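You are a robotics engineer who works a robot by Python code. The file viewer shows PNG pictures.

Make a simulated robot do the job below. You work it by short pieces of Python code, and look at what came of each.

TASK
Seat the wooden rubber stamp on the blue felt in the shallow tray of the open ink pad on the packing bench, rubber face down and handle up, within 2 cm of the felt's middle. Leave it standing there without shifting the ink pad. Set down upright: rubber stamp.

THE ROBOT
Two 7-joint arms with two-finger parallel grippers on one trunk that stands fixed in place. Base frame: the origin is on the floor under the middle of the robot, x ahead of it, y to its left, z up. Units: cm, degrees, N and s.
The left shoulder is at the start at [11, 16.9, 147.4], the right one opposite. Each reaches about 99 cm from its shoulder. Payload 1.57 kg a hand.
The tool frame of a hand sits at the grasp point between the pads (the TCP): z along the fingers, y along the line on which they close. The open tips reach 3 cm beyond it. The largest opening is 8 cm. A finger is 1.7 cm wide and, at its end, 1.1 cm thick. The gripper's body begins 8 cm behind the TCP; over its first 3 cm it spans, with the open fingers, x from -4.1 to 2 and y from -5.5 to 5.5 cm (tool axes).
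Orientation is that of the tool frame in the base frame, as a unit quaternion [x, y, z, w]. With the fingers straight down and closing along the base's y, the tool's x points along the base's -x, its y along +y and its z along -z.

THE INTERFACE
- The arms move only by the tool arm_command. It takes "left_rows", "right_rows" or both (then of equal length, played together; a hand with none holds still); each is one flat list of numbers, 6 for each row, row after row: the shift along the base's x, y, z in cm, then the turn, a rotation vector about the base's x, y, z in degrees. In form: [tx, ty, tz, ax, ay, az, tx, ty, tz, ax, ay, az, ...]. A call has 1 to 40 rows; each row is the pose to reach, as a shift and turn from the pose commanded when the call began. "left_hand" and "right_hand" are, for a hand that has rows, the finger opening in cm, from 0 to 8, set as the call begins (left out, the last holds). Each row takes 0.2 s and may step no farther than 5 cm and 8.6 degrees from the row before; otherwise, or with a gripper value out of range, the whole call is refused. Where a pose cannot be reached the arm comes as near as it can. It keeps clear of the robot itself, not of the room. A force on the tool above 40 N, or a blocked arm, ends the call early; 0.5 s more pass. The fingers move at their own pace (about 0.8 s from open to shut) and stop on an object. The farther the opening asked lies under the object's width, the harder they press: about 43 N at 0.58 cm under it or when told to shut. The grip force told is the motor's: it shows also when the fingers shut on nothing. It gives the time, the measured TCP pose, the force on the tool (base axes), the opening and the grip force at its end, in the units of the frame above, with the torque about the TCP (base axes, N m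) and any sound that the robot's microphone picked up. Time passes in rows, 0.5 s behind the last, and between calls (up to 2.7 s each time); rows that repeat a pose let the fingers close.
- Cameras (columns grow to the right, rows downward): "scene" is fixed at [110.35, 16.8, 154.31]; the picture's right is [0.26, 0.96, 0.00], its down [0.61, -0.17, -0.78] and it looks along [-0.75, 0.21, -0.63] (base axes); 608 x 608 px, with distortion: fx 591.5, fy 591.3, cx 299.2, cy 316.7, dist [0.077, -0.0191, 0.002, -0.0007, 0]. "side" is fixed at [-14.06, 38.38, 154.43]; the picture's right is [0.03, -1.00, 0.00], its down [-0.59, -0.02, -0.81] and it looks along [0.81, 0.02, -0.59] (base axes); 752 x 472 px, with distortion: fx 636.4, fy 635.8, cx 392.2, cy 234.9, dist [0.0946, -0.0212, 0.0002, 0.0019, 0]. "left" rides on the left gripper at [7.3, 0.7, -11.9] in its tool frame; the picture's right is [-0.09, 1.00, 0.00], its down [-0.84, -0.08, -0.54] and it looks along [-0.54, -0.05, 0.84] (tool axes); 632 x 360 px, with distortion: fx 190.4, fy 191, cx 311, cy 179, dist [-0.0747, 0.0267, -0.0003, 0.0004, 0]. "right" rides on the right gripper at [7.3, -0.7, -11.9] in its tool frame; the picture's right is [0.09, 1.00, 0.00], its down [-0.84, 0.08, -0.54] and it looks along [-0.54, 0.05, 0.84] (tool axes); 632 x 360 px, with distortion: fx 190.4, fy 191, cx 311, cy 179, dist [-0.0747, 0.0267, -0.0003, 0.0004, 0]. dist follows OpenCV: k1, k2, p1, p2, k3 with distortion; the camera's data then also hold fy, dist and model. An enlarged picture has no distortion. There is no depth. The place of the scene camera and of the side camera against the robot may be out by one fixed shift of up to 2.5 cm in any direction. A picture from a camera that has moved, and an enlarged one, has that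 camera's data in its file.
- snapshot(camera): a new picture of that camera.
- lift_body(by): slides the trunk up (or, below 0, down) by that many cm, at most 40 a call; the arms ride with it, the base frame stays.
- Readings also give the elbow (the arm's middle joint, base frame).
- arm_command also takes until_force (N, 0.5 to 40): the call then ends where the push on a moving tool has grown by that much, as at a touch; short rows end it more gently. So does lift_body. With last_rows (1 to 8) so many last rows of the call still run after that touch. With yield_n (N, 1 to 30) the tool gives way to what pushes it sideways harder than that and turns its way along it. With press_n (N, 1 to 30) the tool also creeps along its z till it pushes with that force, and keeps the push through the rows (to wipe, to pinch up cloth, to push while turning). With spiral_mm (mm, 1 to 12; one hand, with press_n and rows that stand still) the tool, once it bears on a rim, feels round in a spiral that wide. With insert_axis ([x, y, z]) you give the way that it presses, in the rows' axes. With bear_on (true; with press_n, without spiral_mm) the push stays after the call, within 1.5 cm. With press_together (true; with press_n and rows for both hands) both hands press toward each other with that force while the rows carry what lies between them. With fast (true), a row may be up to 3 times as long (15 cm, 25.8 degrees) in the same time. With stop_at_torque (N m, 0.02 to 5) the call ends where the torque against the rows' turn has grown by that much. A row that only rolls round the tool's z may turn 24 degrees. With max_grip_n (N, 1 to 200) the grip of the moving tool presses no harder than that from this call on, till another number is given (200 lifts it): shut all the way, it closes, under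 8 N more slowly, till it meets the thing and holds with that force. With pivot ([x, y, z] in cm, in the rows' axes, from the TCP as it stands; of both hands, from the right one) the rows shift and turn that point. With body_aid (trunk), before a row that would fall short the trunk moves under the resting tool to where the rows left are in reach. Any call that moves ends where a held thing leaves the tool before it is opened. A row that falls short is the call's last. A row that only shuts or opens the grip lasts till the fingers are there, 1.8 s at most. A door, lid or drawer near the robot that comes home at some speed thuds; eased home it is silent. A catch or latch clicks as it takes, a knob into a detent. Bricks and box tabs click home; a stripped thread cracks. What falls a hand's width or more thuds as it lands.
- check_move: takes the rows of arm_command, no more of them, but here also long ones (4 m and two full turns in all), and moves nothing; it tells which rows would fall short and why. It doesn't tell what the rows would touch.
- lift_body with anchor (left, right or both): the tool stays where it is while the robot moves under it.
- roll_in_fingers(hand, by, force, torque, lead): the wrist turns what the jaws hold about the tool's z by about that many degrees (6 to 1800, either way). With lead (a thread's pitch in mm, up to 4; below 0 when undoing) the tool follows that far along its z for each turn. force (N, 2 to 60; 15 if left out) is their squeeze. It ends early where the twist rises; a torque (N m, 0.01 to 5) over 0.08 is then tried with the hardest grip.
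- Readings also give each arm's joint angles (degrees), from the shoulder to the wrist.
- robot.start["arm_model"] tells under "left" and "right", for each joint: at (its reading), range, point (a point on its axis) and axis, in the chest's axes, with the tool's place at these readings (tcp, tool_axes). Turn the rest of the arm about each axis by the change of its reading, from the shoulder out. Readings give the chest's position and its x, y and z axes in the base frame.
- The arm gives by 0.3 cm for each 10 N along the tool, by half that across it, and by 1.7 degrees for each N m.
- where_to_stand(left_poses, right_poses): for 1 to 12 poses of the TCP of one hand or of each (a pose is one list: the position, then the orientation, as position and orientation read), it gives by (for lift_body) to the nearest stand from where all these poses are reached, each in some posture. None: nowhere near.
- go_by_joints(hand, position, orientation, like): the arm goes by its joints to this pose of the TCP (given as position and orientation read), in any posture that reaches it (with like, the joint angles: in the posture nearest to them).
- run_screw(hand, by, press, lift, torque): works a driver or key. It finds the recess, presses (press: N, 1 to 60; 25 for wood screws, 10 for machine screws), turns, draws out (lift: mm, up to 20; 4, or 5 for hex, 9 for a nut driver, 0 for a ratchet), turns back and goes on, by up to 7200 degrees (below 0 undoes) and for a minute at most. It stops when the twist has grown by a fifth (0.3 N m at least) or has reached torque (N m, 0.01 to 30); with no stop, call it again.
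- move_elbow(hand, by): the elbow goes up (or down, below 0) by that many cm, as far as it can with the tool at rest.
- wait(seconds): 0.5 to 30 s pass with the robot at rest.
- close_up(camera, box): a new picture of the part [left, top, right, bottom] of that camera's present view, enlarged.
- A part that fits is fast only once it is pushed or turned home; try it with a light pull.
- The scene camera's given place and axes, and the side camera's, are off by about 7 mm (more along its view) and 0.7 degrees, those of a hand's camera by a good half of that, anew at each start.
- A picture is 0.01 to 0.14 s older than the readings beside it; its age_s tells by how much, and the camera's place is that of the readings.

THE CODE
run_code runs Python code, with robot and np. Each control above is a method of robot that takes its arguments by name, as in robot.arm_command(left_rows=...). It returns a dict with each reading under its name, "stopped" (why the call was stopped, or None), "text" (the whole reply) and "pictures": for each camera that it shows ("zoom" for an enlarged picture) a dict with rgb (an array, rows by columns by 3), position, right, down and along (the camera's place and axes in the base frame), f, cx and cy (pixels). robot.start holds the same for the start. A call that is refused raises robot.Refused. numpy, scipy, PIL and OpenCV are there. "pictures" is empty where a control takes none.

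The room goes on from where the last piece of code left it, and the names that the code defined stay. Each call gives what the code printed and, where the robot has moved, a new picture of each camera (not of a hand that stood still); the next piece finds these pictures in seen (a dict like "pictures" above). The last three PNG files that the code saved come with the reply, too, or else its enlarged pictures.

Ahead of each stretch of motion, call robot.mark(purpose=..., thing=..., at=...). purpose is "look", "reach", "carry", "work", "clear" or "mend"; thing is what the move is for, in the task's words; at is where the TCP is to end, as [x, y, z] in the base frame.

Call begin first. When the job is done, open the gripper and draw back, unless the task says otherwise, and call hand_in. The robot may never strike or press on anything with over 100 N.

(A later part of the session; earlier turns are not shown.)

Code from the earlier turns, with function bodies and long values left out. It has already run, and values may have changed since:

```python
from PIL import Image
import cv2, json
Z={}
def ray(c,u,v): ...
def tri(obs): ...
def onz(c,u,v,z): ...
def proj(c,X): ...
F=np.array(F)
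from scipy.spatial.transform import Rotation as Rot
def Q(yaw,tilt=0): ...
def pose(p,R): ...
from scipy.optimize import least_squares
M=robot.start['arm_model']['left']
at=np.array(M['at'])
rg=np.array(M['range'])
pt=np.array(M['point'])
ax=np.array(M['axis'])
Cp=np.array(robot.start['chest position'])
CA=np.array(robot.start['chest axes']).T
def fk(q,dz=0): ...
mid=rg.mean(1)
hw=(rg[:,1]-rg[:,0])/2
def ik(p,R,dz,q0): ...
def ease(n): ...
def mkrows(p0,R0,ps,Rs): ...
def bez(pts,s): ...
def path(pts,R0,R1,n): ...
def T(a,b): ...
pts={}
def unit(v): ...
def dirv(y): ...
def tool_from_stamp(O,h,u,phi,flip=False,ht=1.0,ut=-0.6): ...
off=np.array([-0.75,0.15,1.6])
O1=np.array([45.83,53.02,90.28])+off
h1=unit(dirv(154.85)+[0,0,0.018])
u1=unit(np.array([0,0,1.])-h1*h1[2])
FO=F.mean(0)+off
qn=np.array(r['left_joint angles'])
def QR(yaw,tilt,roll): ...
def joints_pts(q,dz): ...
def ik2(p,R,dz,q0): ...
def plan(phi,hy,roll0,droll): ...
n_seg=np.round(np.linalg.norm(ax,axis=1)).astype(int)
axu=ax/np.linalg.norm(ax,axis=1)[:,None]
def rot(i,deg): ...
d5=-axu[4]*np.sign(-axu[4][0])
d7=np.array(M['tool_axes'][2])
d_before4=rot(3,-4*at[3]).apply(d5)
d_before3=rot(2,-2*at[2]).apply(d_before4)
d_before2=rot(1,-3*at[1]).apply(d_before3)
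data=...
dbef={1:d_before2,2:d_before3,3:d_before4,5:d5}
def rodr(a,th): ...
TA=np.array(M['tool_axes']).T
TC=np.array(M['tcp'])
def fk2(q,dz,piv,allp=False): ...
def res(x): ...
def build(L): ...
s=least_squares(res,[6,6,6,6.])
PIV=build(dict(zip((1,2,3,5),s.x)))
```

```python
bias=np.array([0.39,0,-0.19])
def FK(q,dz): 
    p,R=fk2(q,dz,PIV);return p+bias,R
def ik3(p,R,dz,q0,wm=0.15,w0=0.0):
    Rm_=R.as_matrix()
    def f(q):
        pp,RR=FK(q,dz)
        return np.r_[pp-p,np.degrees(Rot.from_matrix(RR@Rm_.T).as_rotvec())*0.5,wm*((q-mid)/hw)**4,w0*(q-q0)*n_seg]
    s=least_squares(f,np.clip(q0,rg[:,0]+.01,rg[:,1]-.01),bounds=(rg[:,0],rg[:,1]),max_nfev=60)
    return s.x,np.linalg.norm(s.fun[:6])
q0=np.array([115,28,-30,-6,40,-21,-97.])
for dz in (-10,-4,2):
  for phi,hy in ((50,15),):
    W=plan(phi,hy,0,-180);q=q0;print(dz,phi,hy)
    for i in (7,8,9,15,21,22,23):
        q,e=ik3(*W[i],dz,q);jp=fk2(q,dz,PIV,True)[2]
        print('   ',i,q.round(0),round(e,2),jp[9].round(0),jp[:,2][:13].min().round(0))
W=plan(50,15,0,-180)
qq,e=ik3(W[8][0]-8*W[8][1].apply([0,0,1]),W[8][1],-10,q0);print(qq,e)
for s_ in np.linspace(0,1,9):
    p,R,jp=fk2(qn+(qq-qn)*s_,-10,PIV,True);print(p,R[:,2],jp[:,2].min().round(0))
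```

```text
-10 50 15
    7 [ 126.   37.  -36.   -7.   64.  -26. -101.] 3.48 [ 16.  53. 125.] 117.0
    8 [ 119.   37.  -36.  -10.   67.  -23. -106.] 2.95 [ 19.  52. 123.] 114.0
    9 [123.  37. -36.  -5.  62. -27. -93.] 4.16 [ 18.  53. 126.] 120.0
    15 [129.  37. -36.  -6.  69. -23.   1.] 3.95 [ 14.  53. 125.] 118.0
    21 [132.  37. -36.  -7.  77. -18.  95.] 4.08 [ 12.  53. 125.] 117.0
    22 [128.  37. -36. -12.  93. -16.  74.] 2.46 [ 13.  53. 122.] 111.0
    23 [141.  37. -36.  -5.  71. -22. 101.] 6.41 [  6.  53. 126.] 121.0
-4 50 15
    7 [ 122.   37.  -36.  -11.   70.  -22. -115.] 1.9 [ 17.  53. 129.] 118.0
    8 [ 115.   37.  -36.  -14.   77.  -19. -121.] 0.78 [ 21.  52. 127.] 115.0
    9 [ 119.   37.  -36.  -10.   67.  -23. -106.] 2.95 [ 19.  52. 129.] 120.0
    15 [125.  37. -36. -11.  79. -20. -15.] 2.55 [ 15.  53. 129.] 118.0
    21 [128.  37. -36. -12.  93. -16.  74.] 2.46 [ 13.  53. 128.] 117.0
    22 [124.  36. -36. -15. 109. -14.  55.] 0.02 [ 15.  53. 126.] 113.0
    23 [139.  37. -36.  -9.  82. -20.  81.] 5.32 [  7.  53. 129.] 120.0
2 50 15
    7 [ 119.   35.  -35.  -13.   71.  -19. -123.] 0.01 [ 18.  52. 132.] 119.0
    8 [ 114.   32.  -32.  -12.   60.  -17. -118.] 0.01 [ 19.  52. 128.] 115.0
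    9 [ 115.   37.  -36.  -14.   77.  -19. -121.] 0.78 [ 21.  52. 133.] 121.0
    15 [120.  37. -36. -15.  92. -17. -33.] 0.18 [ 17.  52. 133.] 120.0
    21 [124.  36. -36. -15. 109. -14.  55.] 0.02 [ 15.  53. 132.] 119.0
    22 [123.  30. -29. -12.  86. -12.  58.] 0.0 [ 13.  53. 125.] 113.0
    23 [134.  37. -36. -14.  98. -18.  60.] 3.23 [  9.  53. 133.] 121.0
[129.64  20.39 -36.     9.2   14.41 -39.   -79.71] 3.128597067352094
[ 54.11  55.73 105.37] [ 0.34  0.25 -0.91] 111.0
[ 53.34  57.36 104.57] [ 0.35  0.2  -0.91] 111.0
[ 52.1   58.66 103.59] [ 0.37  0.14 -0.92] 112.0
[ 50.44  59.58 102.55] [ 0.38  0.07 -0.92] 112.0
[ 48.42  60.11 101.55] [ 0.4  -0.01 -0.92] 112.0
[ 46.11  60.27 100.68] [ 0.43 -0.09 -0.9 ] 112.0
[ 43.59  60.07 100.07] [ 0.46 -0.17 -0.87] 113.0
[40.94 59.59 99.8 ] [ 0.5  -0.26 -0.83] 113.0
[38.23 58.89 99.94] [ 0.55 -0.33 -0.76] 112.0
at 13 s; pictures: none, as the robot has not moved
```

```python
for dz in (5,9):
  for phi,hy in ((50,0),(50,-8),(55,0),(55,10)):
    W=plan(phi,hy,0,-180);q=q0;print(dz,phi,hy)
    for i in (7,8,9,15,21,22,23):
        q,e=ik3(*W[i],dz,q);jp=fk2(q,dz,PIV,True)[2]
        print('   ',i,q.round(0),round(e,2),jp[9].round(0),jp[-2].round(0))
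```

```text
5 50 0
    7 [ 118.   32.  -32.  -12.   60.  -18. -121.] 0.01 [ 17.  53. 132.] [ 27.  62. 114.]
    8 [ 113.   29.  -28.  -11.   49.  -17. -116.] 0.0 [ 19.  52. 128.] [ 30.  60. 111.]
    9 [ 115.   35.  -35.  -13.   72.  -18. -121.] 0.01 [ 20.  52. 134.] [ 30.  60. 117.]
    15 [119.  31. -29. -10.  61. -18. -23.] 0.0 [ 15.  54. 131.] [ 25.  65. 116.]
    21 [116.  29. -22.  -8.  59. -18.  71.] 0.0 [ 12.  56. 129.] [ 22.  69. 115.]
    22 [100.  26. -10.  -7.  56. -19.  65.] 0.0 [ 13.  56. 124.] [ 22.  69. 109.]
    23 [128.  32. -27. -10.  67. -20.  66.] 0.0 [  7.  55. 133.] [ 15.  69. 118.]
5 50 -8
    7 [ 118.   32.  -32.  -12.   60.  -18. -121.] 0.01 [ 17.  53. 132.] [ 27.  62. 114.]
    8 [ 113.   29.  -28.  -11.   49.  -17. -116.] 0.0 [ 19.  52. 128.] [ 30.  60. 111.]
    9 [ 115.   35.  -35.  -13.   72.  -18. -121.] 0.01 [ 20.  52. 134.] [ 30.  60. 117.]
    15 [116.  30. -26.  -9.  54. -20. -21.] 0.0 [ 15.  55. 130.] [ 25.  66. 116.]
    21 [105.  27. -13.  -5.  50. -23.  72.] 0.0 [ 13.  57. 127.] [ 22.  71. 115.]
    22 [ 81.  22.   2.  -0.  53. -26.  69.] 0.51 [ 15.  55. 121.] [ 22.  71. 109.]
    23 [ 64.  20.  19.   7.  68. -35.  82.] 0.0 [ 11.  53. 123.] [ 15.  72. 118.]
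5 55 0
    7 [ 116.   34.  -34.  -13.   65.  -17. -119.] 0.01 [ 19.  52. 134.] [ 29.  61. 116.]
    8 [ 111.   30.  -30.  -12.   50.  -15. -112.] 0.0 [ 21.  52. 129.] [ 31.  59. 112.]
    9 [ 111.   37.  -36.  -15.   76.  -17. -120.] 0.14 [ 23.  51. 136.] [ 31.  60. 118.]
    15 [119.  31. -29. -10.  61. -18. -24.] 0.0 [ 15.  54. 131.] [ 25.  65. 116.]
    21 [114.  28. -19.  -8.  63. -19.  64.] 0.0 [ 11.  56. 127.] [ 20.  69. 113.]
    22 [ 73.  25.   8.  -7.  66. -23.  54.] 0.01 [ 15.  55. 123.] [ 20.  69. 107.]
    23 [ 55.  31.  28. -10.  48. -28.  50.] 0.0 [ 12.  55. 132.] [ 13.  69. 116.]
5 55 10
    7 [ 116.   34.  -34.  -13.   65.  -17. -119.] 0.01 [ 19.  52. 134.] [ 29.  61. 116.]
    8 [ 111.   30.  -30.  -12.   50.  -15. -112.] 0.0 [ 21.  52. 129.] [ 31.  59. 112.]
    9 [ 111.   37.  -36.  -15.   76.  -17. -120.] 0.14 [ 23.  51. 136.] [ 31.  60. 118.]
    15 [121.  33. -32. -12.  74. -16. -28.] 0.01 [ 15.  53. 132.] [ 25.  63. 116.]
    21 [124.  30. -28. -12.  84. -15.  56.] 0.0 [ 11.  54. 129.] [ 21.  65. 113.]
    22 [114.  26. -18. -10.  73. -15.  55.] 0.0 [ 11.  54. 123.] [ 21.  65. 107.]
    23 [134.  35. -34. -15. 101. -18.  46.] 0.01 [  7.  53. 134.] [ 13.  64. 116.]
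9 50 0
    7 [ 115.   28.  -27.  -10.   47.  -18. -118.] 0.0 [ 16.  53. 131.] [ 27.  62. 114.]
    8 [ 109.   25.  -23.   -9.   38.  -17. -114.] 0.0 [ 19.  52. 127.] [ 30.  60. 111.]
    9 [ 114.   31.  -31.  -12.   56.  -17. -117.] 0.0 [ 19.  52. 134.] [ 30.  60. 117.]
    15 [114.  28. -24.  -9.  53. -18. -24.] 0.0 [ 15.  54. 131.] [ 25.  65. 116.]
    21 [107.  27. -15.  -7.  56. -19.  68.] 0.0 [ 12.  56. 129.] [ 22.  69. 115.]
    22 [ 80.  21.   2.  -0.  58. -23.  69.] 0.17 [ 15.  53. 122.] [ 22.  69. 109.]
    23 [ 65.  15.  20.  11.  77. -32.  93.] 0.0 [  9.  50. 122.] [ 15.  69. 118.]
9 50 -8
    7 [ 115.   28.  -27.  -10.   47.  -18. -118.] 0.0 [ 16.  53. 131.] [ 27.  62. 114.]
    8 [ 109.   25.  -23.   -9.   38.  -17. -114.] 0.0 [ 19.  52. 127.] [ 30.  60. 111.]
    9 [ 114.   31.  -31.  -12.   56.  -17. -117.] 0.0 [ 19.  52. 134.] [ 30.  60. 117.]
    15 [110.  27. -21.  -8.  48. -20. -24.] 0.0 [ 15.  55. 131.] [ 25.  66. 116.]
    21 [ 76.  25.   5.  -3.  55. -26.  65.] 0.0 [ 16.  56. 128.] [ 22.  71. 115.]
    22 [ 80.  21.   2.  -0.  54. -24.  67.] 2.06 [ 15.  54. 123.] [ 22.  69. 110.]
    23 [ 67.  21.  17.   3.  62. -32.  73.] 0.01 [ 12.  54. 127.] [ 15.  72. 118.]
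9 55 0
    7 [ 114.   30.  -30.  -12.   49.  -16. -115.] 0.0 [ 18.  53. 133.] [ 29.  61. 116.]
    8 [ 108.   27.  -26.  -10.   37.  -15. -109.] 0.0 [ 20.  52. 129.] [ 31.  59. 112.]
    9 [ 112.   32.  -33.  -13.   58.  -16. -114.] 0.01 [ 21.  52. 136.] [ 31.  59. 118.]
    15 [114.  28. -24.  -9.  53. -18. -24.] 0.0 [ 15.  54. 131.] [ 25.  65. 116.]
    21 [103.  26. -11.  -7.  62. -20.  60.] 0.0 [ 12.  56. 128.] [ 20.  69. 113.]
    22 [ 82.  20.   3.  -1.  63. -23.  65.] 0.88 [ 14.  53. 121.] [ 20.  68. 108.]
    23 [ 69.  15.  18.   9.  78. -31.  86.] 0.0 [  8.  50. 121.] [ 13.  69. 116.]
9 55 10
    7 [ 114.   30.  -30.  -12.   49.  -16. -115.] 0.0 [ 18.  53. 133.] [ 29.  61. 116.]
    8 [ 108.   27.  -26.  -10.   37.  -15. -109.] 0.0 [ 20.  52. 129.] [ 31.  59. 112.]
    9 [ 112.   32.  -33.  -13.   58.  -16. -114.] 0.01 [ 21.  52. 136.] [ 31.  59. 118.]
    15 [117.  29. -27. -11.  62. -16. -27.] 0.0 [ 15.  54. 132.] [ 25.  63. 116.]
    21 [118.  27. -22. -10.  75. -15.  55.] 0.0 [ 11.  54. 129.] [ 21.  65. 113.]
    22 [100.  24.  -9.  -8.  72. -17.  52.] 0.0 [ 13.  54. 124.] [ 21.  65. 107.]
    23 [131.  31. -29. -14.  87. -17.  46.] 0.01 [  6.  53. 134.] [ 13.  64. 116.]
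at 13 s; pictures: none, as the robot has not moved
```

```python
PHI,HY=50,5
p1,R1=tool_from_stamp(O1,h1,u1,PHI);z1=R1.apply([0,0,1]);pre=p1-5*z1
robot.mark(purpose='mend',thing='rubber stamp',at=[float(x) for x in pre])
r=robot.lift_body(by=16);print(r['text'])
pc=np.array(r['left_position']);Rc=Rot.from_quat(r['left_orientation'])
W=plan(PHI,HY,0,-180)
print(robot.check_move(left_rows=mkrows(pc,Rc,[w[0] for w in W],[w[1] for w in W]))['text'])
```

```text
time: 15.6
left_position: [54.61, 55.86, 121.04]
left_orientation: [-0.315, 0.924, 0.069, 0.205]
left_force: [0.7, -0.2, 1.1]
left_torque: [0.0, -0.01, 0.01]
left_grip_width: 0.02
left_gripper_force: 21.4
left_joint angles: [70.4, 17.8, -32.9, 21.8, -48.9, -39.8, -19.6]
left_elbow: [37.97, 35.2, 133.19]
right_position: [59.16, 5.28, 126.52]
right_orientation: [0.0, 1.0, -0.001, -0.001]
right_force: [0.4, -0.2, 0.3]
right_torque: [0.01, 0.0, -0.04]
right_grip_width: 8.03
right_gripper_force: 0.1
right_joint angles: [29.0, 37.1, -33.2, 5.1, 22.1, -39.2, 46.5]
right_elbow: [45.62, -8.77, 148.89]
trunk travel left (down, up): [-84.9, 4.1]
chest position: [0.35, 0.2, 144.77]
chest axes: [[1.0, 0.0, -0.0031], [0.0, 1.0, -0.0012], [0.0031, 0.0012, 1.0]]
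every row is in reach
at 16 s; pictures: scene, right, left, side
```

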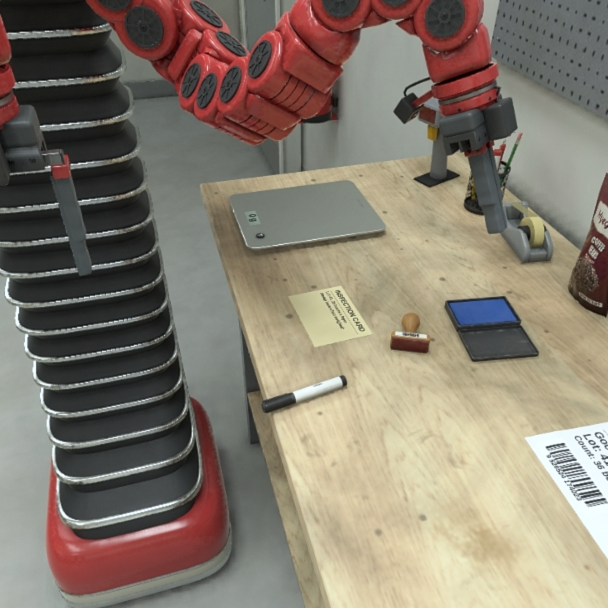

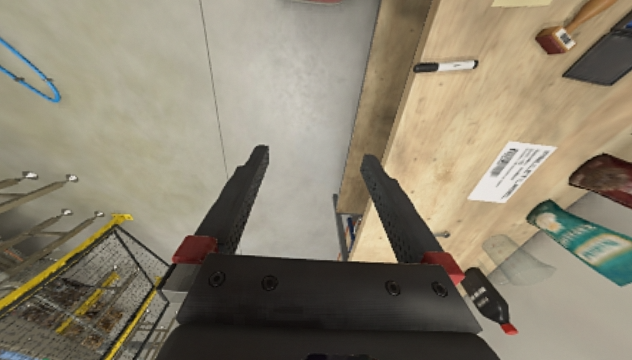

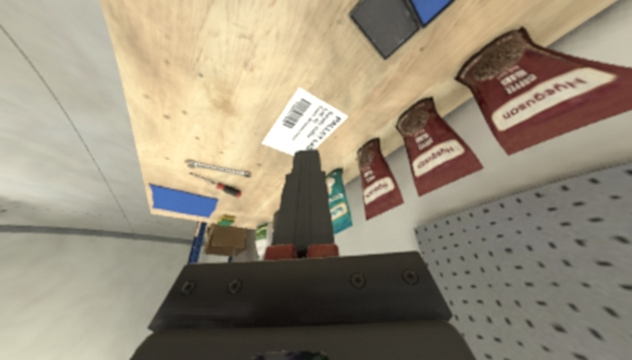

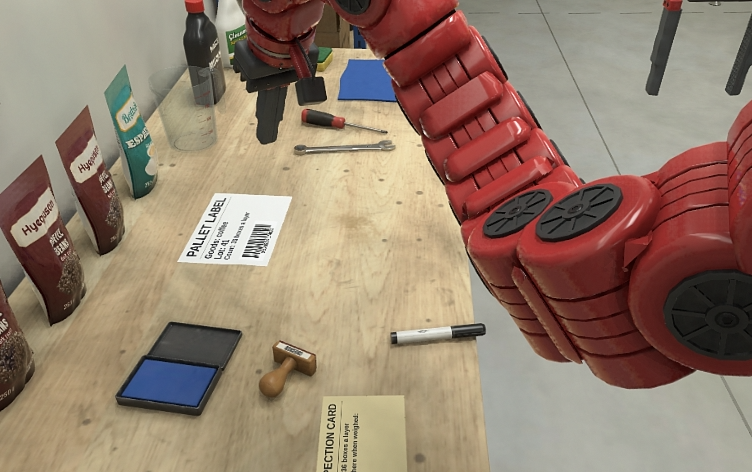

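```python
def steps(rows):
    a=np.vstack([np.zeros(6),np.array(rows).reshape(-1,6)])
    Rs=Rot.from_rotvec(a[:,3:],degrees=True)
    return np.linalg.norm(np.diff(a[:,:3],axis=0),axis=1).max(), np.degrees((Rs[1:]*Rs[:-1].inv()).magnitude()).max()
ss=ease(18)
ps=[pc+(pre-pc)*s for s in ss];Rs=[QR(37.6+(-25.15-37.6)*s,24.5+(90-PHI-1.03-24.5)*s,0) for s in ss];Rs[-1]=R1
print((Rs[-2]*R1.inv()).as_rotvec(degrees=True),(QR(-25.15,38.97,0)*R1.inv()).as_rotvec(degrees=True),(QR(-25.15,41.03,0)*R1.inv()).as_rotvec(degrees=True))
Rs=[QR(37.6+(-25.15-37.6)*s,24.5+(np.degrees(np.arccos(-z1[2]))-24.5)*s,0) for s in ss];Rs[-1]=R1
rows=mkrows(pc,Rc,ps,Rs);print(steps(rows))
c=robot.check_move(left_rows=rows);print(c['text'])
if 'every row' in c['text']:
    r=robot.arm_command(left_rows=rows,left_hand=8);print(r['text'])
    pm=np.array(r['left_position']);Rm=Rot.from_quat(r['left_orientation'])
    Z['l6']=robot.close_up(camera='left',box=[220,90,400,220])['pictures']['zoom']
    Z['sc6']=robot.close_up(camera='scene',box=[355,260,465,370])['pictures']['zoom']
    Z['si6']=robot.close_up(camera='side',box=[220,320,350,420])['pictures']['zoom']
    for n in ('l6','sc6','si6'): Image.fromarray(Z[n]['rgb']).save(n+'.png')
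```

```text
[0.13 0.29 1.38] [-0. -0.  0.] [-0.88 -1.87  0.  ]
(np.float64(2.161020360848087), np.float64(4.987620056828627))
every row is in reach
time: 19.7
left_position: [39.36, 55.63, 97.84]
left_orientation: [0.205, 0.92, -0.073, 0.326]
left_force: [-0.6, -0.8, -0.1]
left_torque: [-0.03, -0.01, 0.0]
left_grip_width: 8.03
left_gripper_force: 0.0
left_joint angles: [109.3, 8.9, -27.0, 17.0, -8.7, -38.8, -102.9]
left_elbow: [21.43, 42.85, 118.04]
right_position: [59.14, 5.25, 126.56]
right_orientation: [0.0, 1.0, -0.001, -0.001]
right_force: [-0.3, 0.1, -0.2]
right_torque: [0.02, 0.04, 0.01]
right_grip_width: 8.03
right_gripper_force: 0.1
right_joint angles: [28.9, 37.1, -33.1, 5.1, 22.1, -39.1, 46.4]
right_elbow: [45.62, -8.77, 148.89]
left joints allow a turn about the tool's z of: [70.0, -270.0]
trunk travel left (down, up): [-84.9, 4.1]
chest position: [0.36, 0.14, 144.97]
chest axes: [[1.0, 0.0, -0.0024], [0.0, 1.0, -0.0013], [0.0024, 0.0013, 1.0]]
at 20 s; pictures: scene, left, side, l6.png, sc6.png, si6.png
```

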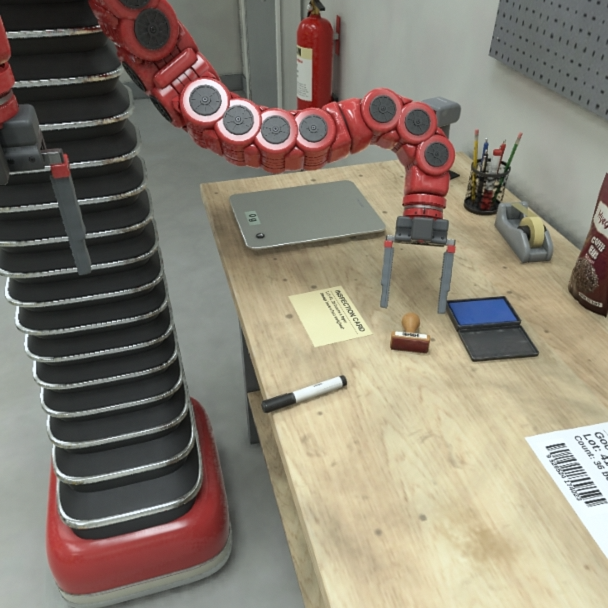

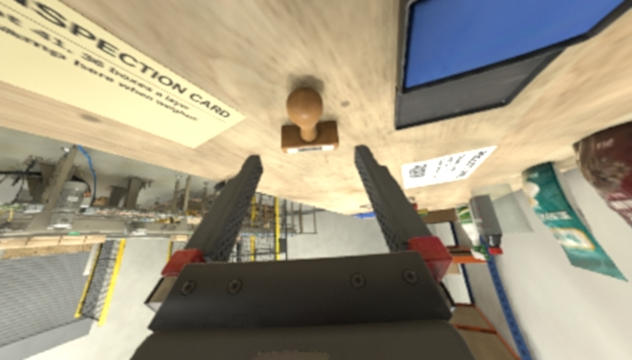

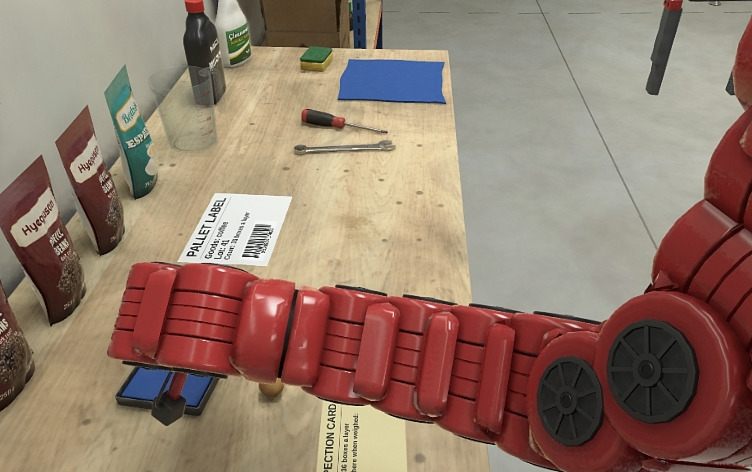

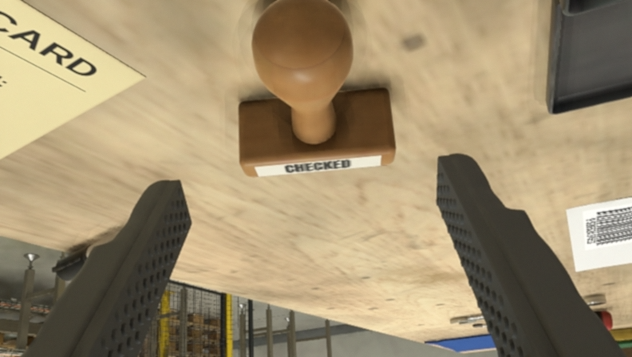

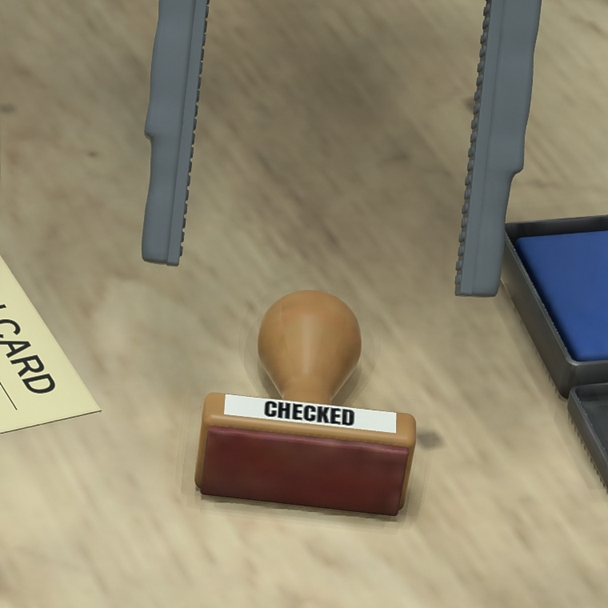

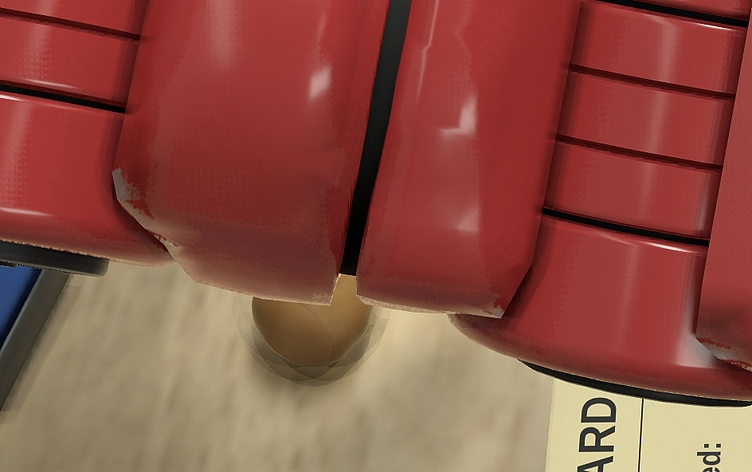

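```python
for sy,uv in ((-1,(178,265)),(1,(456,295))):
    print('scene tip',uv,[proj(Z['sc6'],pm+Rm.apply([sx*.6,sy*4.015,3])-off) for sx in (-1,1)])
for sy,uv in ((-1,(181,180)),(1,(438,156))):
    print('hand tip',uv,[proj(Z['l6'],pm+Rm.apply([sx*.6,sy*4.015,3])) for sx in (1,-1)])
obs={'lab_h_-y':(255,167),'lab_h_+y':(381,156),'lab_rub_-y':(259,177),'lab_rub_+y':(381,166),'knob':(302,45)}
for k,uv in obs.items(): print(k,uv,proj(Z['l6'],pts[k]+off))
print('knot',(413,42),proj(Z['l6'],np.array([44.01,58.1,88.81])+off))
print(Z['l6']['f'],Z['sc6']['f'])
im=Z['l6']['rgb'];Image.fromarray(cv2.resize(im[60:240,150:480],None,fx=3.5,fy=3.5,interpolation=cv2.INTER_CUBIC)).save('l6b.png')
```

```text
scene tip (178, 265) [array([177.11, 269.43]), array([176.52, 270.3 ])]
scene tip (456, 295) [array([451.91, 298.3 ]), array([447.95, 298.83])]
hand tip (181, 180) [array([189.34, 180.46]), array([197.67, 213.36])]
hand tip (438, 156) [array([444.37, 158.69]), array([442.87, 193.24])]
lab_h_-y (255, 167) [261.4  175.06]
lab_h_+y (381, 156) [388.89 164.79]
lab_rub_-y (259, 177) [265.72 184.49]
lab_rub_+y (381, 166) [387.64 174.5 ]
knob (302, 45) [313.29  61.72]
knot (413, 42) [422.53  53.3 ]
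511.3 3270.5
at 20 s; pictures: l6b.png
```

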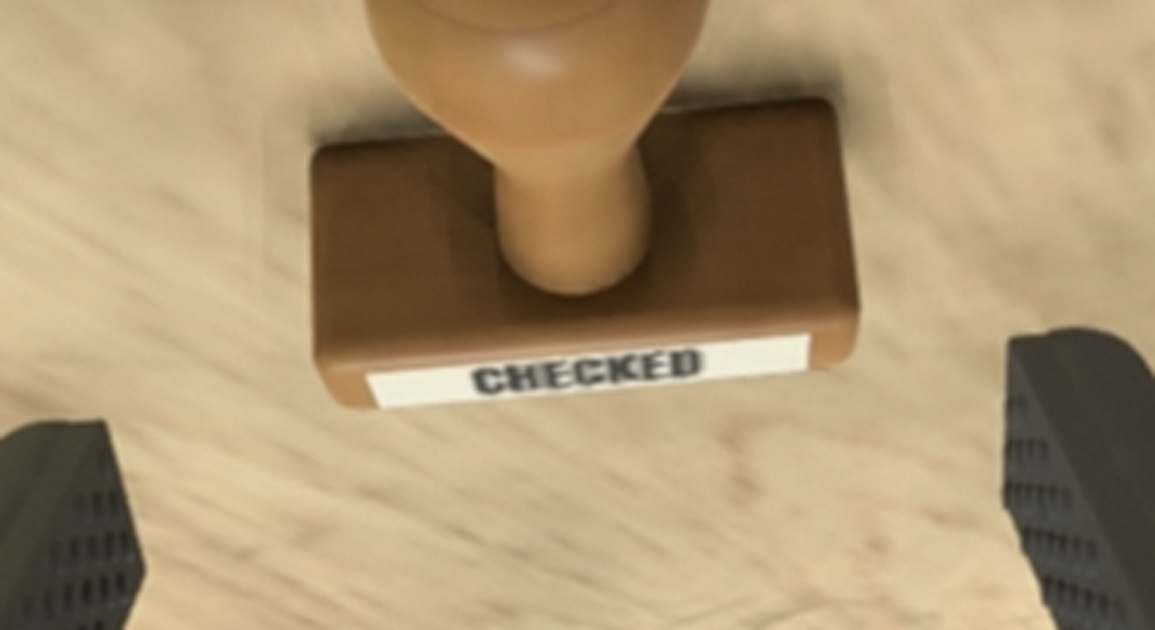

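```python
corr=np.array([0,0,-0.35])+0.28*dirv(154.85)-0.05*dirv(64.85)
O1c=O1+corr
p1,R1=tool_from_stamp(O1c,h1,u1,PHI,ht=0.95,ut=-0.55)
robot.mark(purpose='mend',thing='rubber stamp',at=[float(x) for x in p1])
r=robot.arm_command(left_rows=path([pre,p1],R1,R1,6),until_force=6);print(r['text']);print(p1)
pm=np.array(r['left_position']);Rm=Rot.from_quat(r['left_orientation'])
Z['l7']=robot.close_up(camera='left',box=[230,100,390,220])['pictures']['zoom']
Z['sc7']=robot.close_up(camera='scene',box=[365,285,460,380])['pictures']['zoom']
for n in ('l7','sc7'): Image.fromarray(Z[n]['rgb']).save(n+'.png')
```

```text
time: 22.4
left_position: [41.97, 54.28, 93.47]
left_orientation: [0.207, 0.919, -0.072, 0.326]
left_force: [-0.2, 0.2, 0.6]
left_torque: [-0.02, 0.01, 0.0]
left_grip_width: 8.03
left_gripper_force: 0.1
left_joint angles: [106.1, 9.3, -23.1, 13.8, -1.5, -34.0, -102.2]
left_elbow: [21.72, 42.21, 116.44]
right_position: [59.13, 5.25, 126.56]
right_orientation: [0.0, 1.0, -0.001, -0.001]
right_force: [-0.4, -0.1, 0.5]
right_torque: [0.02, -0.02, 0.0]
right_grip_width: 8.03
right_gripper_force: 0.0
right_joint angles: [29.3, 35.6, -33.9, 5.7, 17.7, -39.4, 46.3]
right_elbow: [45.82, -8.76, 148.6]
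left joints allow a turn about the tool's z of: [70.0, -270.0]
trunk travel left (down, up): [-84.9, 4.1]
chest position: [0.42, 0.21, 146.38]
chest axes: [[1.0, 0.0, -0.0024], [0.0, 1.0, -0.0013], [0.0024, 0.0013, 1.0]]
[42.23 54.45 93.33]
at 22 s; pictures: scene, left, side, l7.png, sc7.png
```

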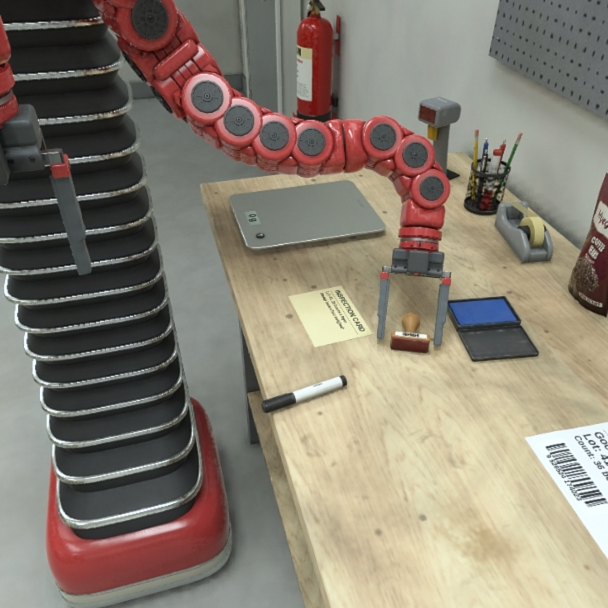

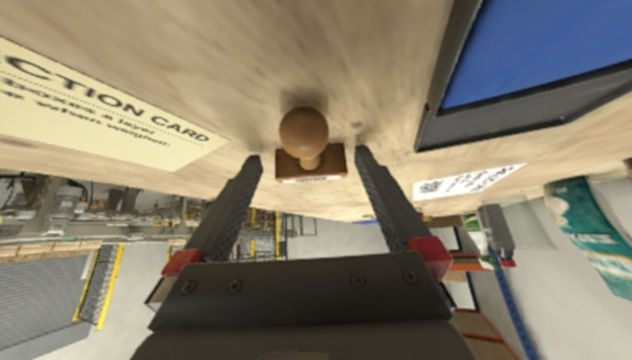

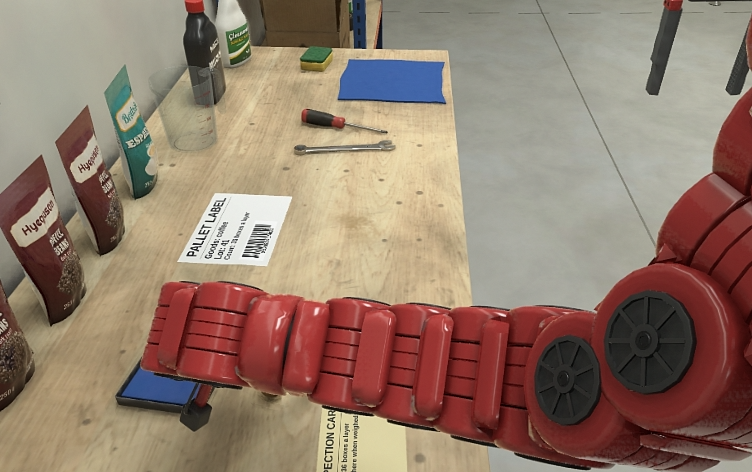

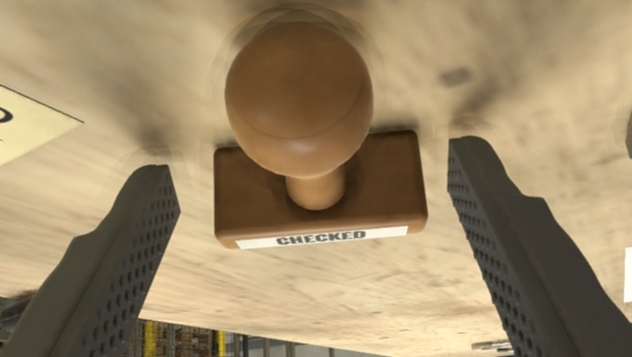

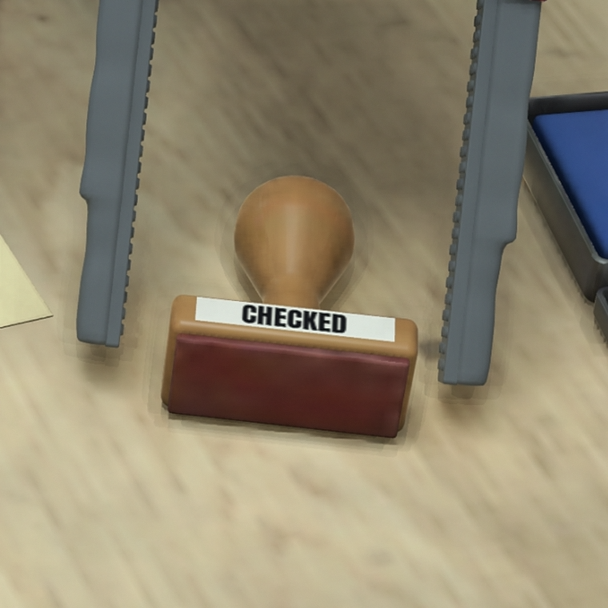

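```python
Oa=np.array([45.83,53.02,90.28]);l1=np.cross(h1,u1);print(l1)
B=np.c_[h1,u1,l1]
loc={k:B.T@(v-Oa) for k,v in pts.items()}
for k,v in loc.items(): print(k,v)
# stamp origin in the tool frame: hand camera (bias from fingertips) + scene camera (bias from fingertips)
def tipm(sx,sy,w): return pm+Rm.apply([sx*.73,sy*w/2,3])
tobs={(1,-1):(168,165),(1,1):(449,138),(-1,-1):(180,212),(-1,1):(447,185)}
bh=np.mean([np.array(uv)-proj(Z['l7'],tipm(*k,8.03)) for k,uv in tobs.items()],0);print('hand bias',bh)
sobs={-1:(120,346),1:(440,382)}
bs=np.mean([np.array(uv)-proj(Z['sc7'],tipm(-1,k,8.1)-off) for k,uv in sobs.items()],0);print('scene bias',bs)
oh={'lab_h_-y':(235,240),'lab_h_+y':(408,226),'lab_rub_-y':(240,250),'lab_rub_+y':(406,235)}
os_={'lab_h_-y':(197,298),'lab_h_+y':(395,319),'lab_rub_-y':(195,320),'lab_rub_+y':(395,342),'rub_bot_-y':(169,412)}
def f(x):
    return np.r_[np.concatenate([(proj(Z['l7'],pts[k]+off+x)+bh-uv)*16/Z['l7']['f'] for k,uv in oh.items()]),np.concatenate([(proj(Z['sc7'],pts[k]+x)+bs-uv)*96/Z['sc7']['f'] for k,uv in os_.items()])]
s=least_squares(f,np.zeros(3));print(s.x,corr,s.fun)
O1m=O1+s.x
print('tip centre in stamp (h,u,l)',B.T@(pm+Rm.apply([0,0,3])-O1m))
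rr=robot.check_move(left_rows=[0]*6);print({k:v for k,v in rr.items() if k!='pictures'})
```

```text
[ 0.42  0.91 -0.  ]
rub_top_-y [-0.01  1.3  -2.91]
rub_top_+y [-0.01  1.36  2.83]
lab_rub_-y [ 0.42  1.51 -2.48]
lab_rub_+y [0.41 1.51 2.48]
lab_h_-y [ 1.31  1.5  -2.5 ]
lab_h_+y [1.31 1.52 2.47]
knob [ 5.94  0.   -0.  ]
rub_bot_-y [-0.04 -1.3  -2.88]
hand bias [-7.89  5.65]
scene bias [ 7.38 -8.41]
[-0.19  0.   -0.43] [-0.27  0.07 -0.35] [-0.02 -0.    0.03  0.01  0.03 -0.03  0.01  0.02 -0.01 -0.   -0.02 -0.
  0.02  0.01 -0.03  0.01 -0.01 -0.01]
tip centre in stamp (h,u,l) [ 1.22 -0.33 -0.24]
{'stopped': None, 'text': 'every row is in reach', 'every row is in reach': ''}
at 22 s; pictures: scene, side
```

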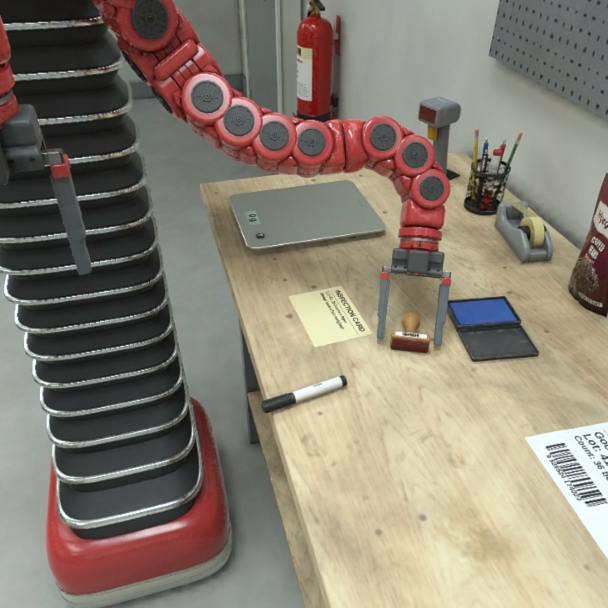

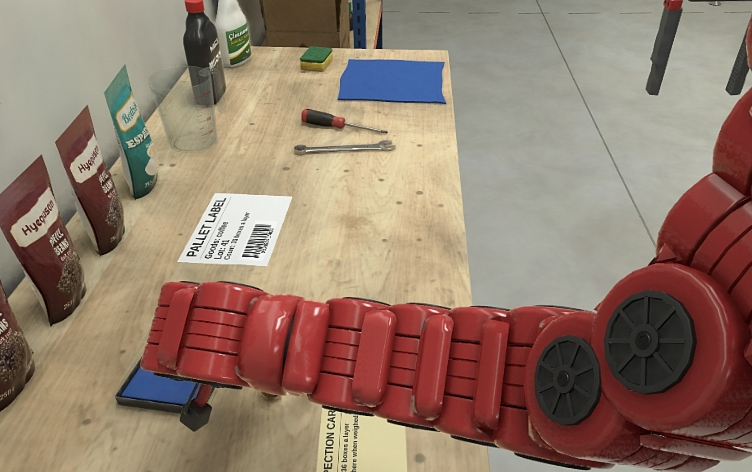

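```python
sn=robot.snapshot(camera='left');print(sn['text']);print(sn['pictures']['left']['position'],Z['l7']['position'],r['pictures'].get('left',{}).get('position'))
print(pm+Rm.apply([7.3,0.7,-11.9]))
```

```text
taken
[30.43 60.52 98.14] [30.43 60.52 98.14] None
[30.37 60.53 98.12]
at 22 s; pictures: none, as the robot has not moved
```

```python
d=B@np.array([-0.30,-0.2,0.2])
r=robot.arm_command(left_rows=[float(x) for x in list(d*0.6)+[0,0,0]+list(d)+[0,0,0]],left_hand=7.3)
pm=np.array(r['left_position']);Rm=Rot.from_quat(r['left_orientation'])
t=B.T@(pm+Rm.apply([0,0,3])-O1m);print(pm,r['left_force'],r['stopped'],t)
if 0.72<t[0]<1.1 and -0.85<t[1]<-0.3 and not r['stopped']:
    r=robot.arm_command(left_rows=[0]*6,left_hand=0,max_grip_n=35);print(r['text'])
    pm=np.array(r['left_position']);Rm=Rot.from_quat(r['left_orientation'])
Z['l8']=robot.close_up(camera='left',box=[230,100,390,220])['pictures']['zoom']
Z['sc8']=robot.close_up(camera='scene',box=[365,285,460,380])['pictures']['zoom']
for n in ('l8','sc8'): Image.fromarray(Z[n]['rgb']).save(n+'.png')
```

```text
[42.31 54.43 93.23] [-0.2, 0.2, 0.1] None [ 0.97 -0.57  0.02]
time: 23.9
left_position: [42.32, 54.44, 93.3]
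left_orientation: [0.207, 0.92, -0.07, 0.327]
left_force: [0.4, 0.4, 0.2]
left_mean force: [-0.11, 0.03, 0.04]
left_torque: [-0.04, -0.03, 0.01]
left_grip_width: 6.09
left_gripper_force: 31.9
left_joint angles: [106.1, 9.5, -23.1, 13.4, -1.3, -33.6, -101.9]
left_elbow: [21.71, 42.76, 116.61]
right_position: [59.14, 5.26, 126.56]
right_orientation: [0.0, 1.0, -0.001, -0.001]
right_force: [0.3, -0.4, -0.1]
right_mean force: [0.1, 0.12, -0.03]
right_torque: [-0.02, 0.0, -0.02]
right_grip_width: 8.03
right_gripper_force: 0.1
right_joint angles: [29.3, 35.6, -33.9, 5.7, 17.7, -39.4, 46.3]
right_elbow: [45.82, -8.76, 148.6]
left joints allow a turn about the tool's z of: [70.0, -270.0]
trunk travel left (down, up): [-86.2, 2.8]
chest position: [0.43, 0.21, 146.38]
chest axes: [[1.0, 0.0, -0.0024], [0.0, 1.0, -0.0013], [0.0024, 0.0013, 1.0]]
at 24 s; pictures: scene, left, side, l8.png, sc8.png
```

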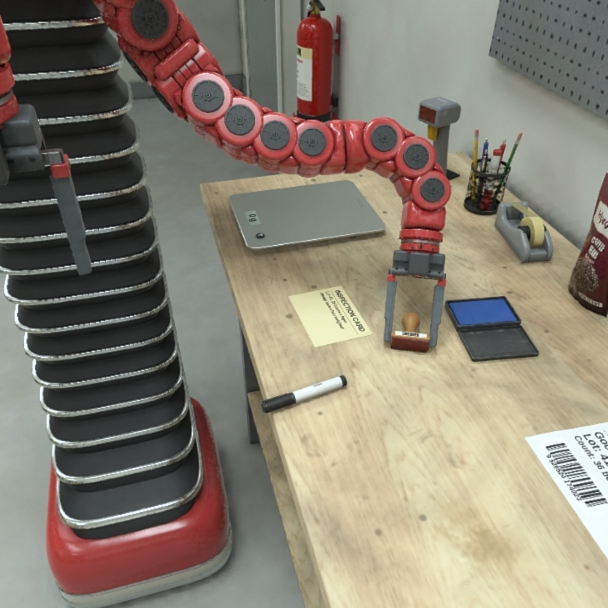

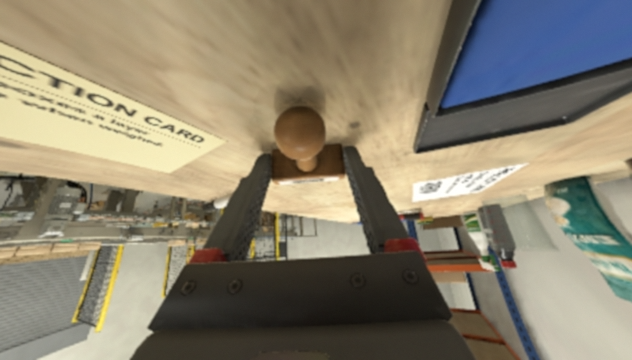

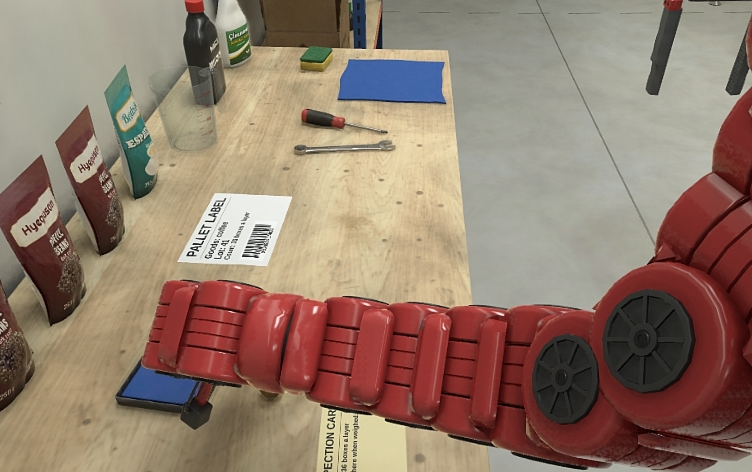

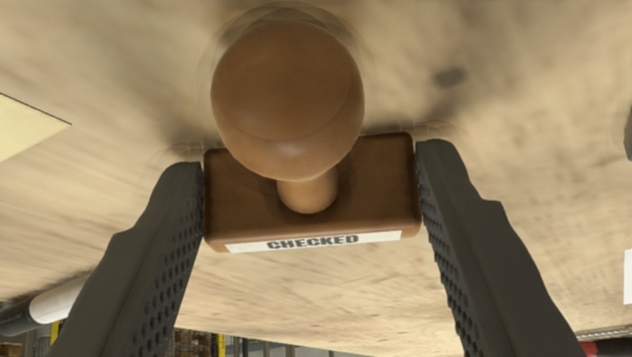

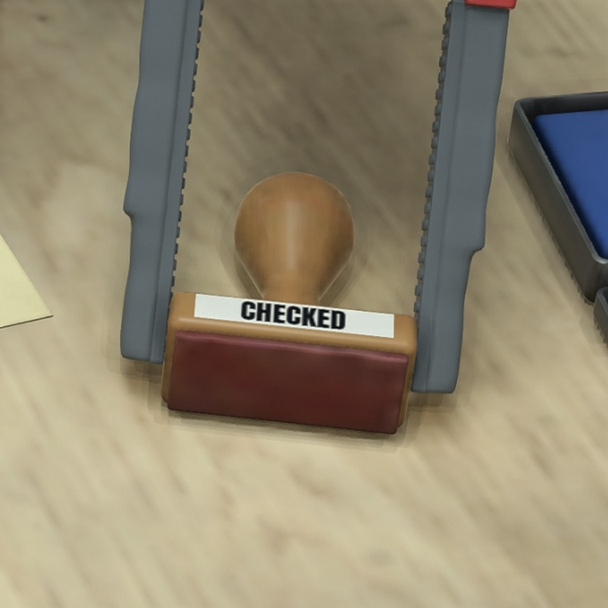

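```python
cmd_p=p1+d;cmd_R=R1
O_t=Rm.inv().apply(O1m+[0,0,0.05]-pm);h_t=Rm.inv().apply(h1);u_t=Rm.inv().apply(u1);print(O_t,h_t,u_t)
FOm=FO+s.x if False else F.mean(0)+off+(O1m-O1);print(FOm)
def place_pose(hy,O_t=None,h_t_=None):
    O_t=globals()['O_t'] if O_t is None else O_t
    h=h_t if h_t_ is None else h_t_
    tilt=np.degrees(np.arccos(-h[2]))
    R=QR(hy,tilt,-180)
    return FOm-R.apply(O_t),R,tilt
def cont(rows):
    a=np.array(rows).reshape(-1,6);prev=np.zeros(3)
    for row in a:
        v=row[3:];n=np.linalg.norm(v)
        if n>1e-6:
            alt=v-360*v/n
            if np.linalg.norm(alt-prev)<np.linalg.norm(v-prev): row[3:]=alt
        prev=row[3:].copy()
    return [round(float(x),3) for x in a.ravel()]
t1=np.degrees(np.arccos(-z1[2]))
LIFT=cmd_p+[0,0,4.0]
def turn_path(hy,n,start):
    p2,R2,t2=place_pose(hy);Hh=p2+[0,0,2.5]
    ps=[bez([start,start+[0,0,4],Hh+[0,0,6],Hh],s) for s in ease(n)]
    Rs=[QR(-25.15+(hy+25.15)*s,t1+(t2-t1)*s,-180*s) for s in ease(n)]
    return ps,Rs,p2,R2
for hy in (-8,0,5):
    ps,Rs,p2,R2=turn_path(hy,30,LIFT)
    print(hy,p2,R2.apply(h_t),robot.check_move(left_rows=cont(mkrows(cmd_p,cmd_R,[LIFT]+ps+[p2,p2-[0,0,0.5],p2-6*R2.apply([0,0,1])+[0,0,6]],[cmd_R]+Rs+[R2]*3)))['text'])
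robot.mark(purpose='mend',thing='rubber stamp',at=[float(x) for x in LIFT])
r=robot.arm_command(left_rows=path([cmd_p,LIFT],R1,R1,5));print(r['text'])
cmd_p=LIFT
Z['l9']=robot.close_up(camera='left',box=[230,100,390,220])['pictures']['zoom']
Z['sc9']=robot.close_up(camera='scene',box=[365,265,465,365])['pictures']['zoom']
for n in ('l9','sc9'): Image.fromarray(Z[n]['rgb']).save(n+'.png')
```

```text
[-1.09 -0.06  3.2 ] [ 0.77 -0.   -0.64] [-0.64  0.01 -0.77]
[39.93 68.8  91.33]
-8 [38.19 68.98 94.23] [0. 0. 1.] left hand would fall short: row 29, 30, 31, 32, 33 (row 29: the arm can't take that pose from this posture; short by 0.4 cm and 4.0 degrees; another posture of the arm reaches the last pose; with body_aid the robot looks for a place from which the rows are in reach)
0 [38.18 68.74 94.23] [-0.  0.  1.] every row is in reach
5 [38.19 68.58 94.23] [-0.  0.  1.] every row is in reach
time: 25.3
left_position: [42.43, 54.43, 97.42]
left_orientation: [0.209, 0.919, -0.07, 0.326]
left_force: [0.4, 0.2, -0.5]
left_torque: [0.02, 0.0, 0.03]
left_grip_width: 6.09
left_gripper_force: 32.6
left_joint angles: [102.9, 9.0, -24.3, 16.8, -3.7, -37.1, -100.0]
left_elbow: [23.11, 42.08, 117.55]
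right_position: [59.13, 5.25, 126.57]
right_orientation: [0.0, 1.0, -0.001, -0.001]
right_force: [-0.3, 0.4, -0.1]
right_torque: [0.0, 0.02, 0.04]
right_grip_width: 8.03
right_gripper_force: 0.1
right_joint angles: [29.3, 35.6, -33.9, 5.7, 17.7, -39.4, 46.3]
right_elbow: [45.82, -8.76, 148.6]
left joints allow a turn about the tool's z of: [80.0, -270.0]
trunk travel left (down, up): [-86.2, 2.8]
chest position: [0.43, 0.2, 146.38]
chest axes: [[1.0, 0.0, -0.0025], [0.0, 1.0, -0.0012], [0.0025, 0.0012, 1.0]]
at 25 s; pictures: scene, left, side, l9.png, sc9.png
```

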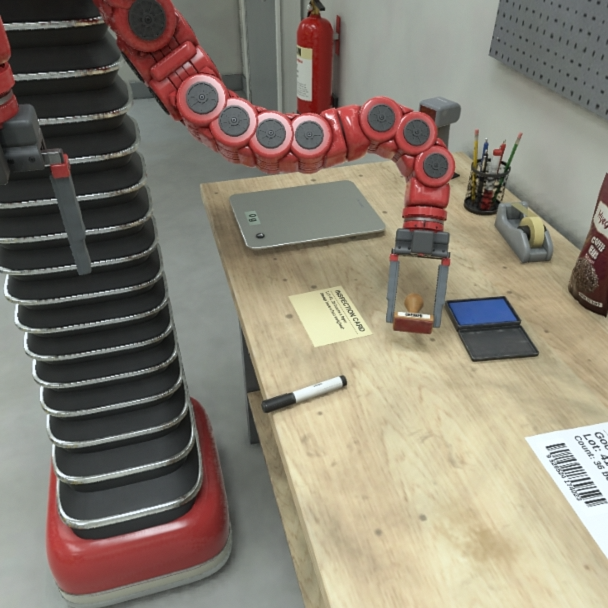

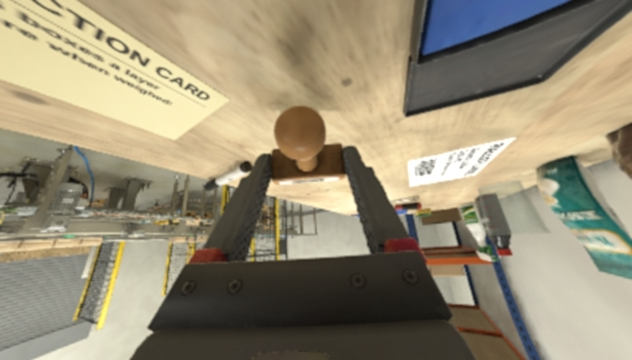

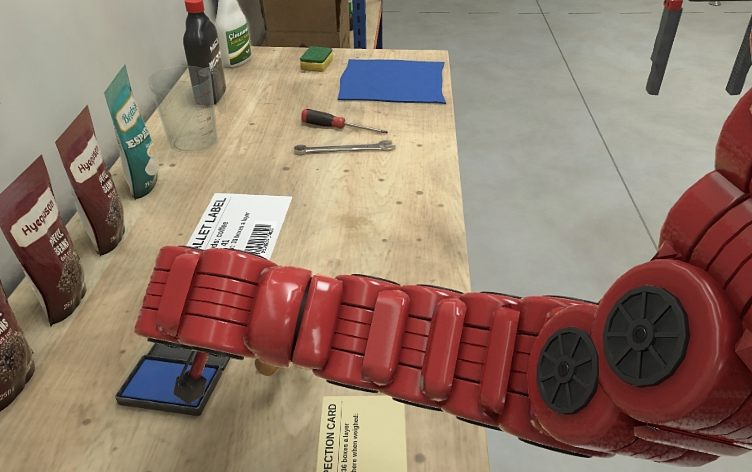

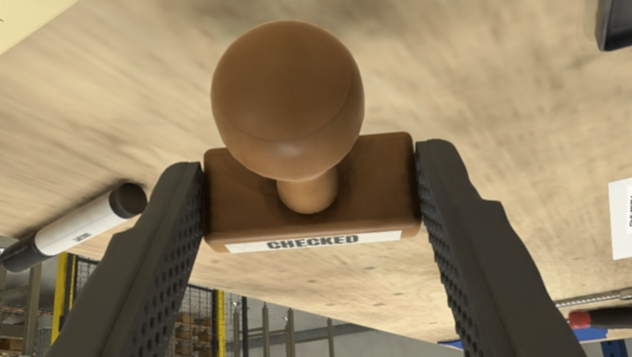

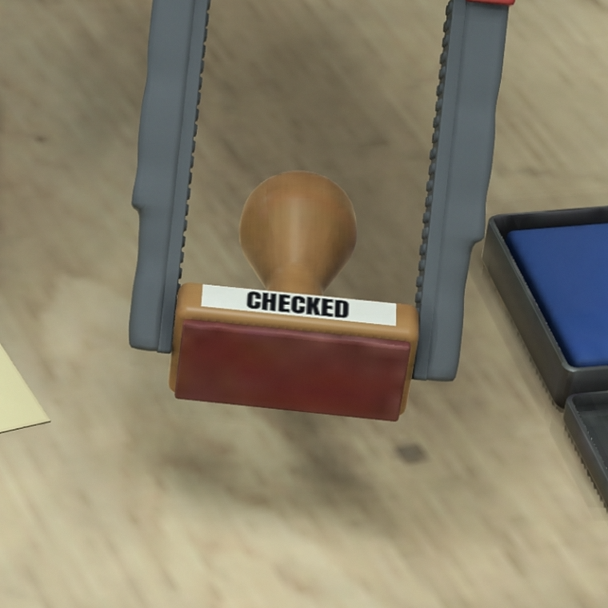

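```python
HY=5
ps,Rs,p2,R2=turn_path(HY,38,cmd_p)
rows=cont(mkrows(cmd_p,cmd_R,ps,Rs));print(steps(rows))
c=robot.check_move(left_rows=rows);print(c['text'])
if 'every row' in c['text'] and steps(rows)[1]<8.5:
    robot.mark(purpose='carry',thing='rubber stamp',at=[float(x) for x in p2])
    r=robot.arm_command(left_rows=rows);print(r['text'])
    cmd_p,cmd_R=ps[-1],Rs[-1]
    pm=np.array(r['left_position']);Rm=Rot.from_quat(r['left_orientation'])
    print(cmd_p,Rm.apply(h_t))
    Z['l10']=robot.close_up(camera='left',box=[230,100,390,220])['pictures']['zoom']
    Z['sc10']=robot.close_up(camera='scene',box=[425,235,545,355])['pictures']['zoom']
    Z['si10']=robot.close_up(camera='side',box=[90,300,250,425])['pictures']['zoom']
    for n in ('l10','sc10','si10'): Image.fromarray(Z[n]['rgb']).save(n+'.png')
```

```text
(np.float64(0.8142886466112621), np.float64(7.468762408735295))
every row is in reach
time: 34.0
left_position: [38.02, 68.43, 96.92]
left_orientation: [0.906, 0.038, 0.42, -0.021]
left_force: [0.0, -0.1, 0.3]
left_torque: [0.02, 0.01, 0.0]
left_grip_width: 6.09
left_gripper_force: 32.1
left_joint angles: [122.4, 17.0, -22.7, 2.7, 25.2, -21.5, 88.6]
left_elbow: [12.15, 49.89, 120.36]
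right_position: [59.13, 5.25, 126.56]
right_orientation: [0.0, 1.0, -0.001, -0.001]
right_force: [0.5, -0.2, -0.4]
right_torque: [0.01, -0.03, -0.01]
right_grip_width: 8.03
right_gripper_force: 0.0
right_joint angles: [29.5, 35.6, -34.0, 5.6, 17.6, -39.2, 46.2]
right_elbow: [45.55, -8.63, 148.48]
left joints allow a turn about the tool's z of: [260.0, -120.0]
trunk travel left (down, up): [-86.2, 2.8]
chest position: [0.25, 0.15, 146.46]
chest axes: [[1.0, 0.0, -0.0021], [0.0, 1.0, -0.0015], [0.0021, 0.0015, 1.0]]
[38.19 68.58 96.73] [ 0. -0.  1.]
at 34 s; pictures: scene, left, side, l10.png, sc10.png, si10.png
```

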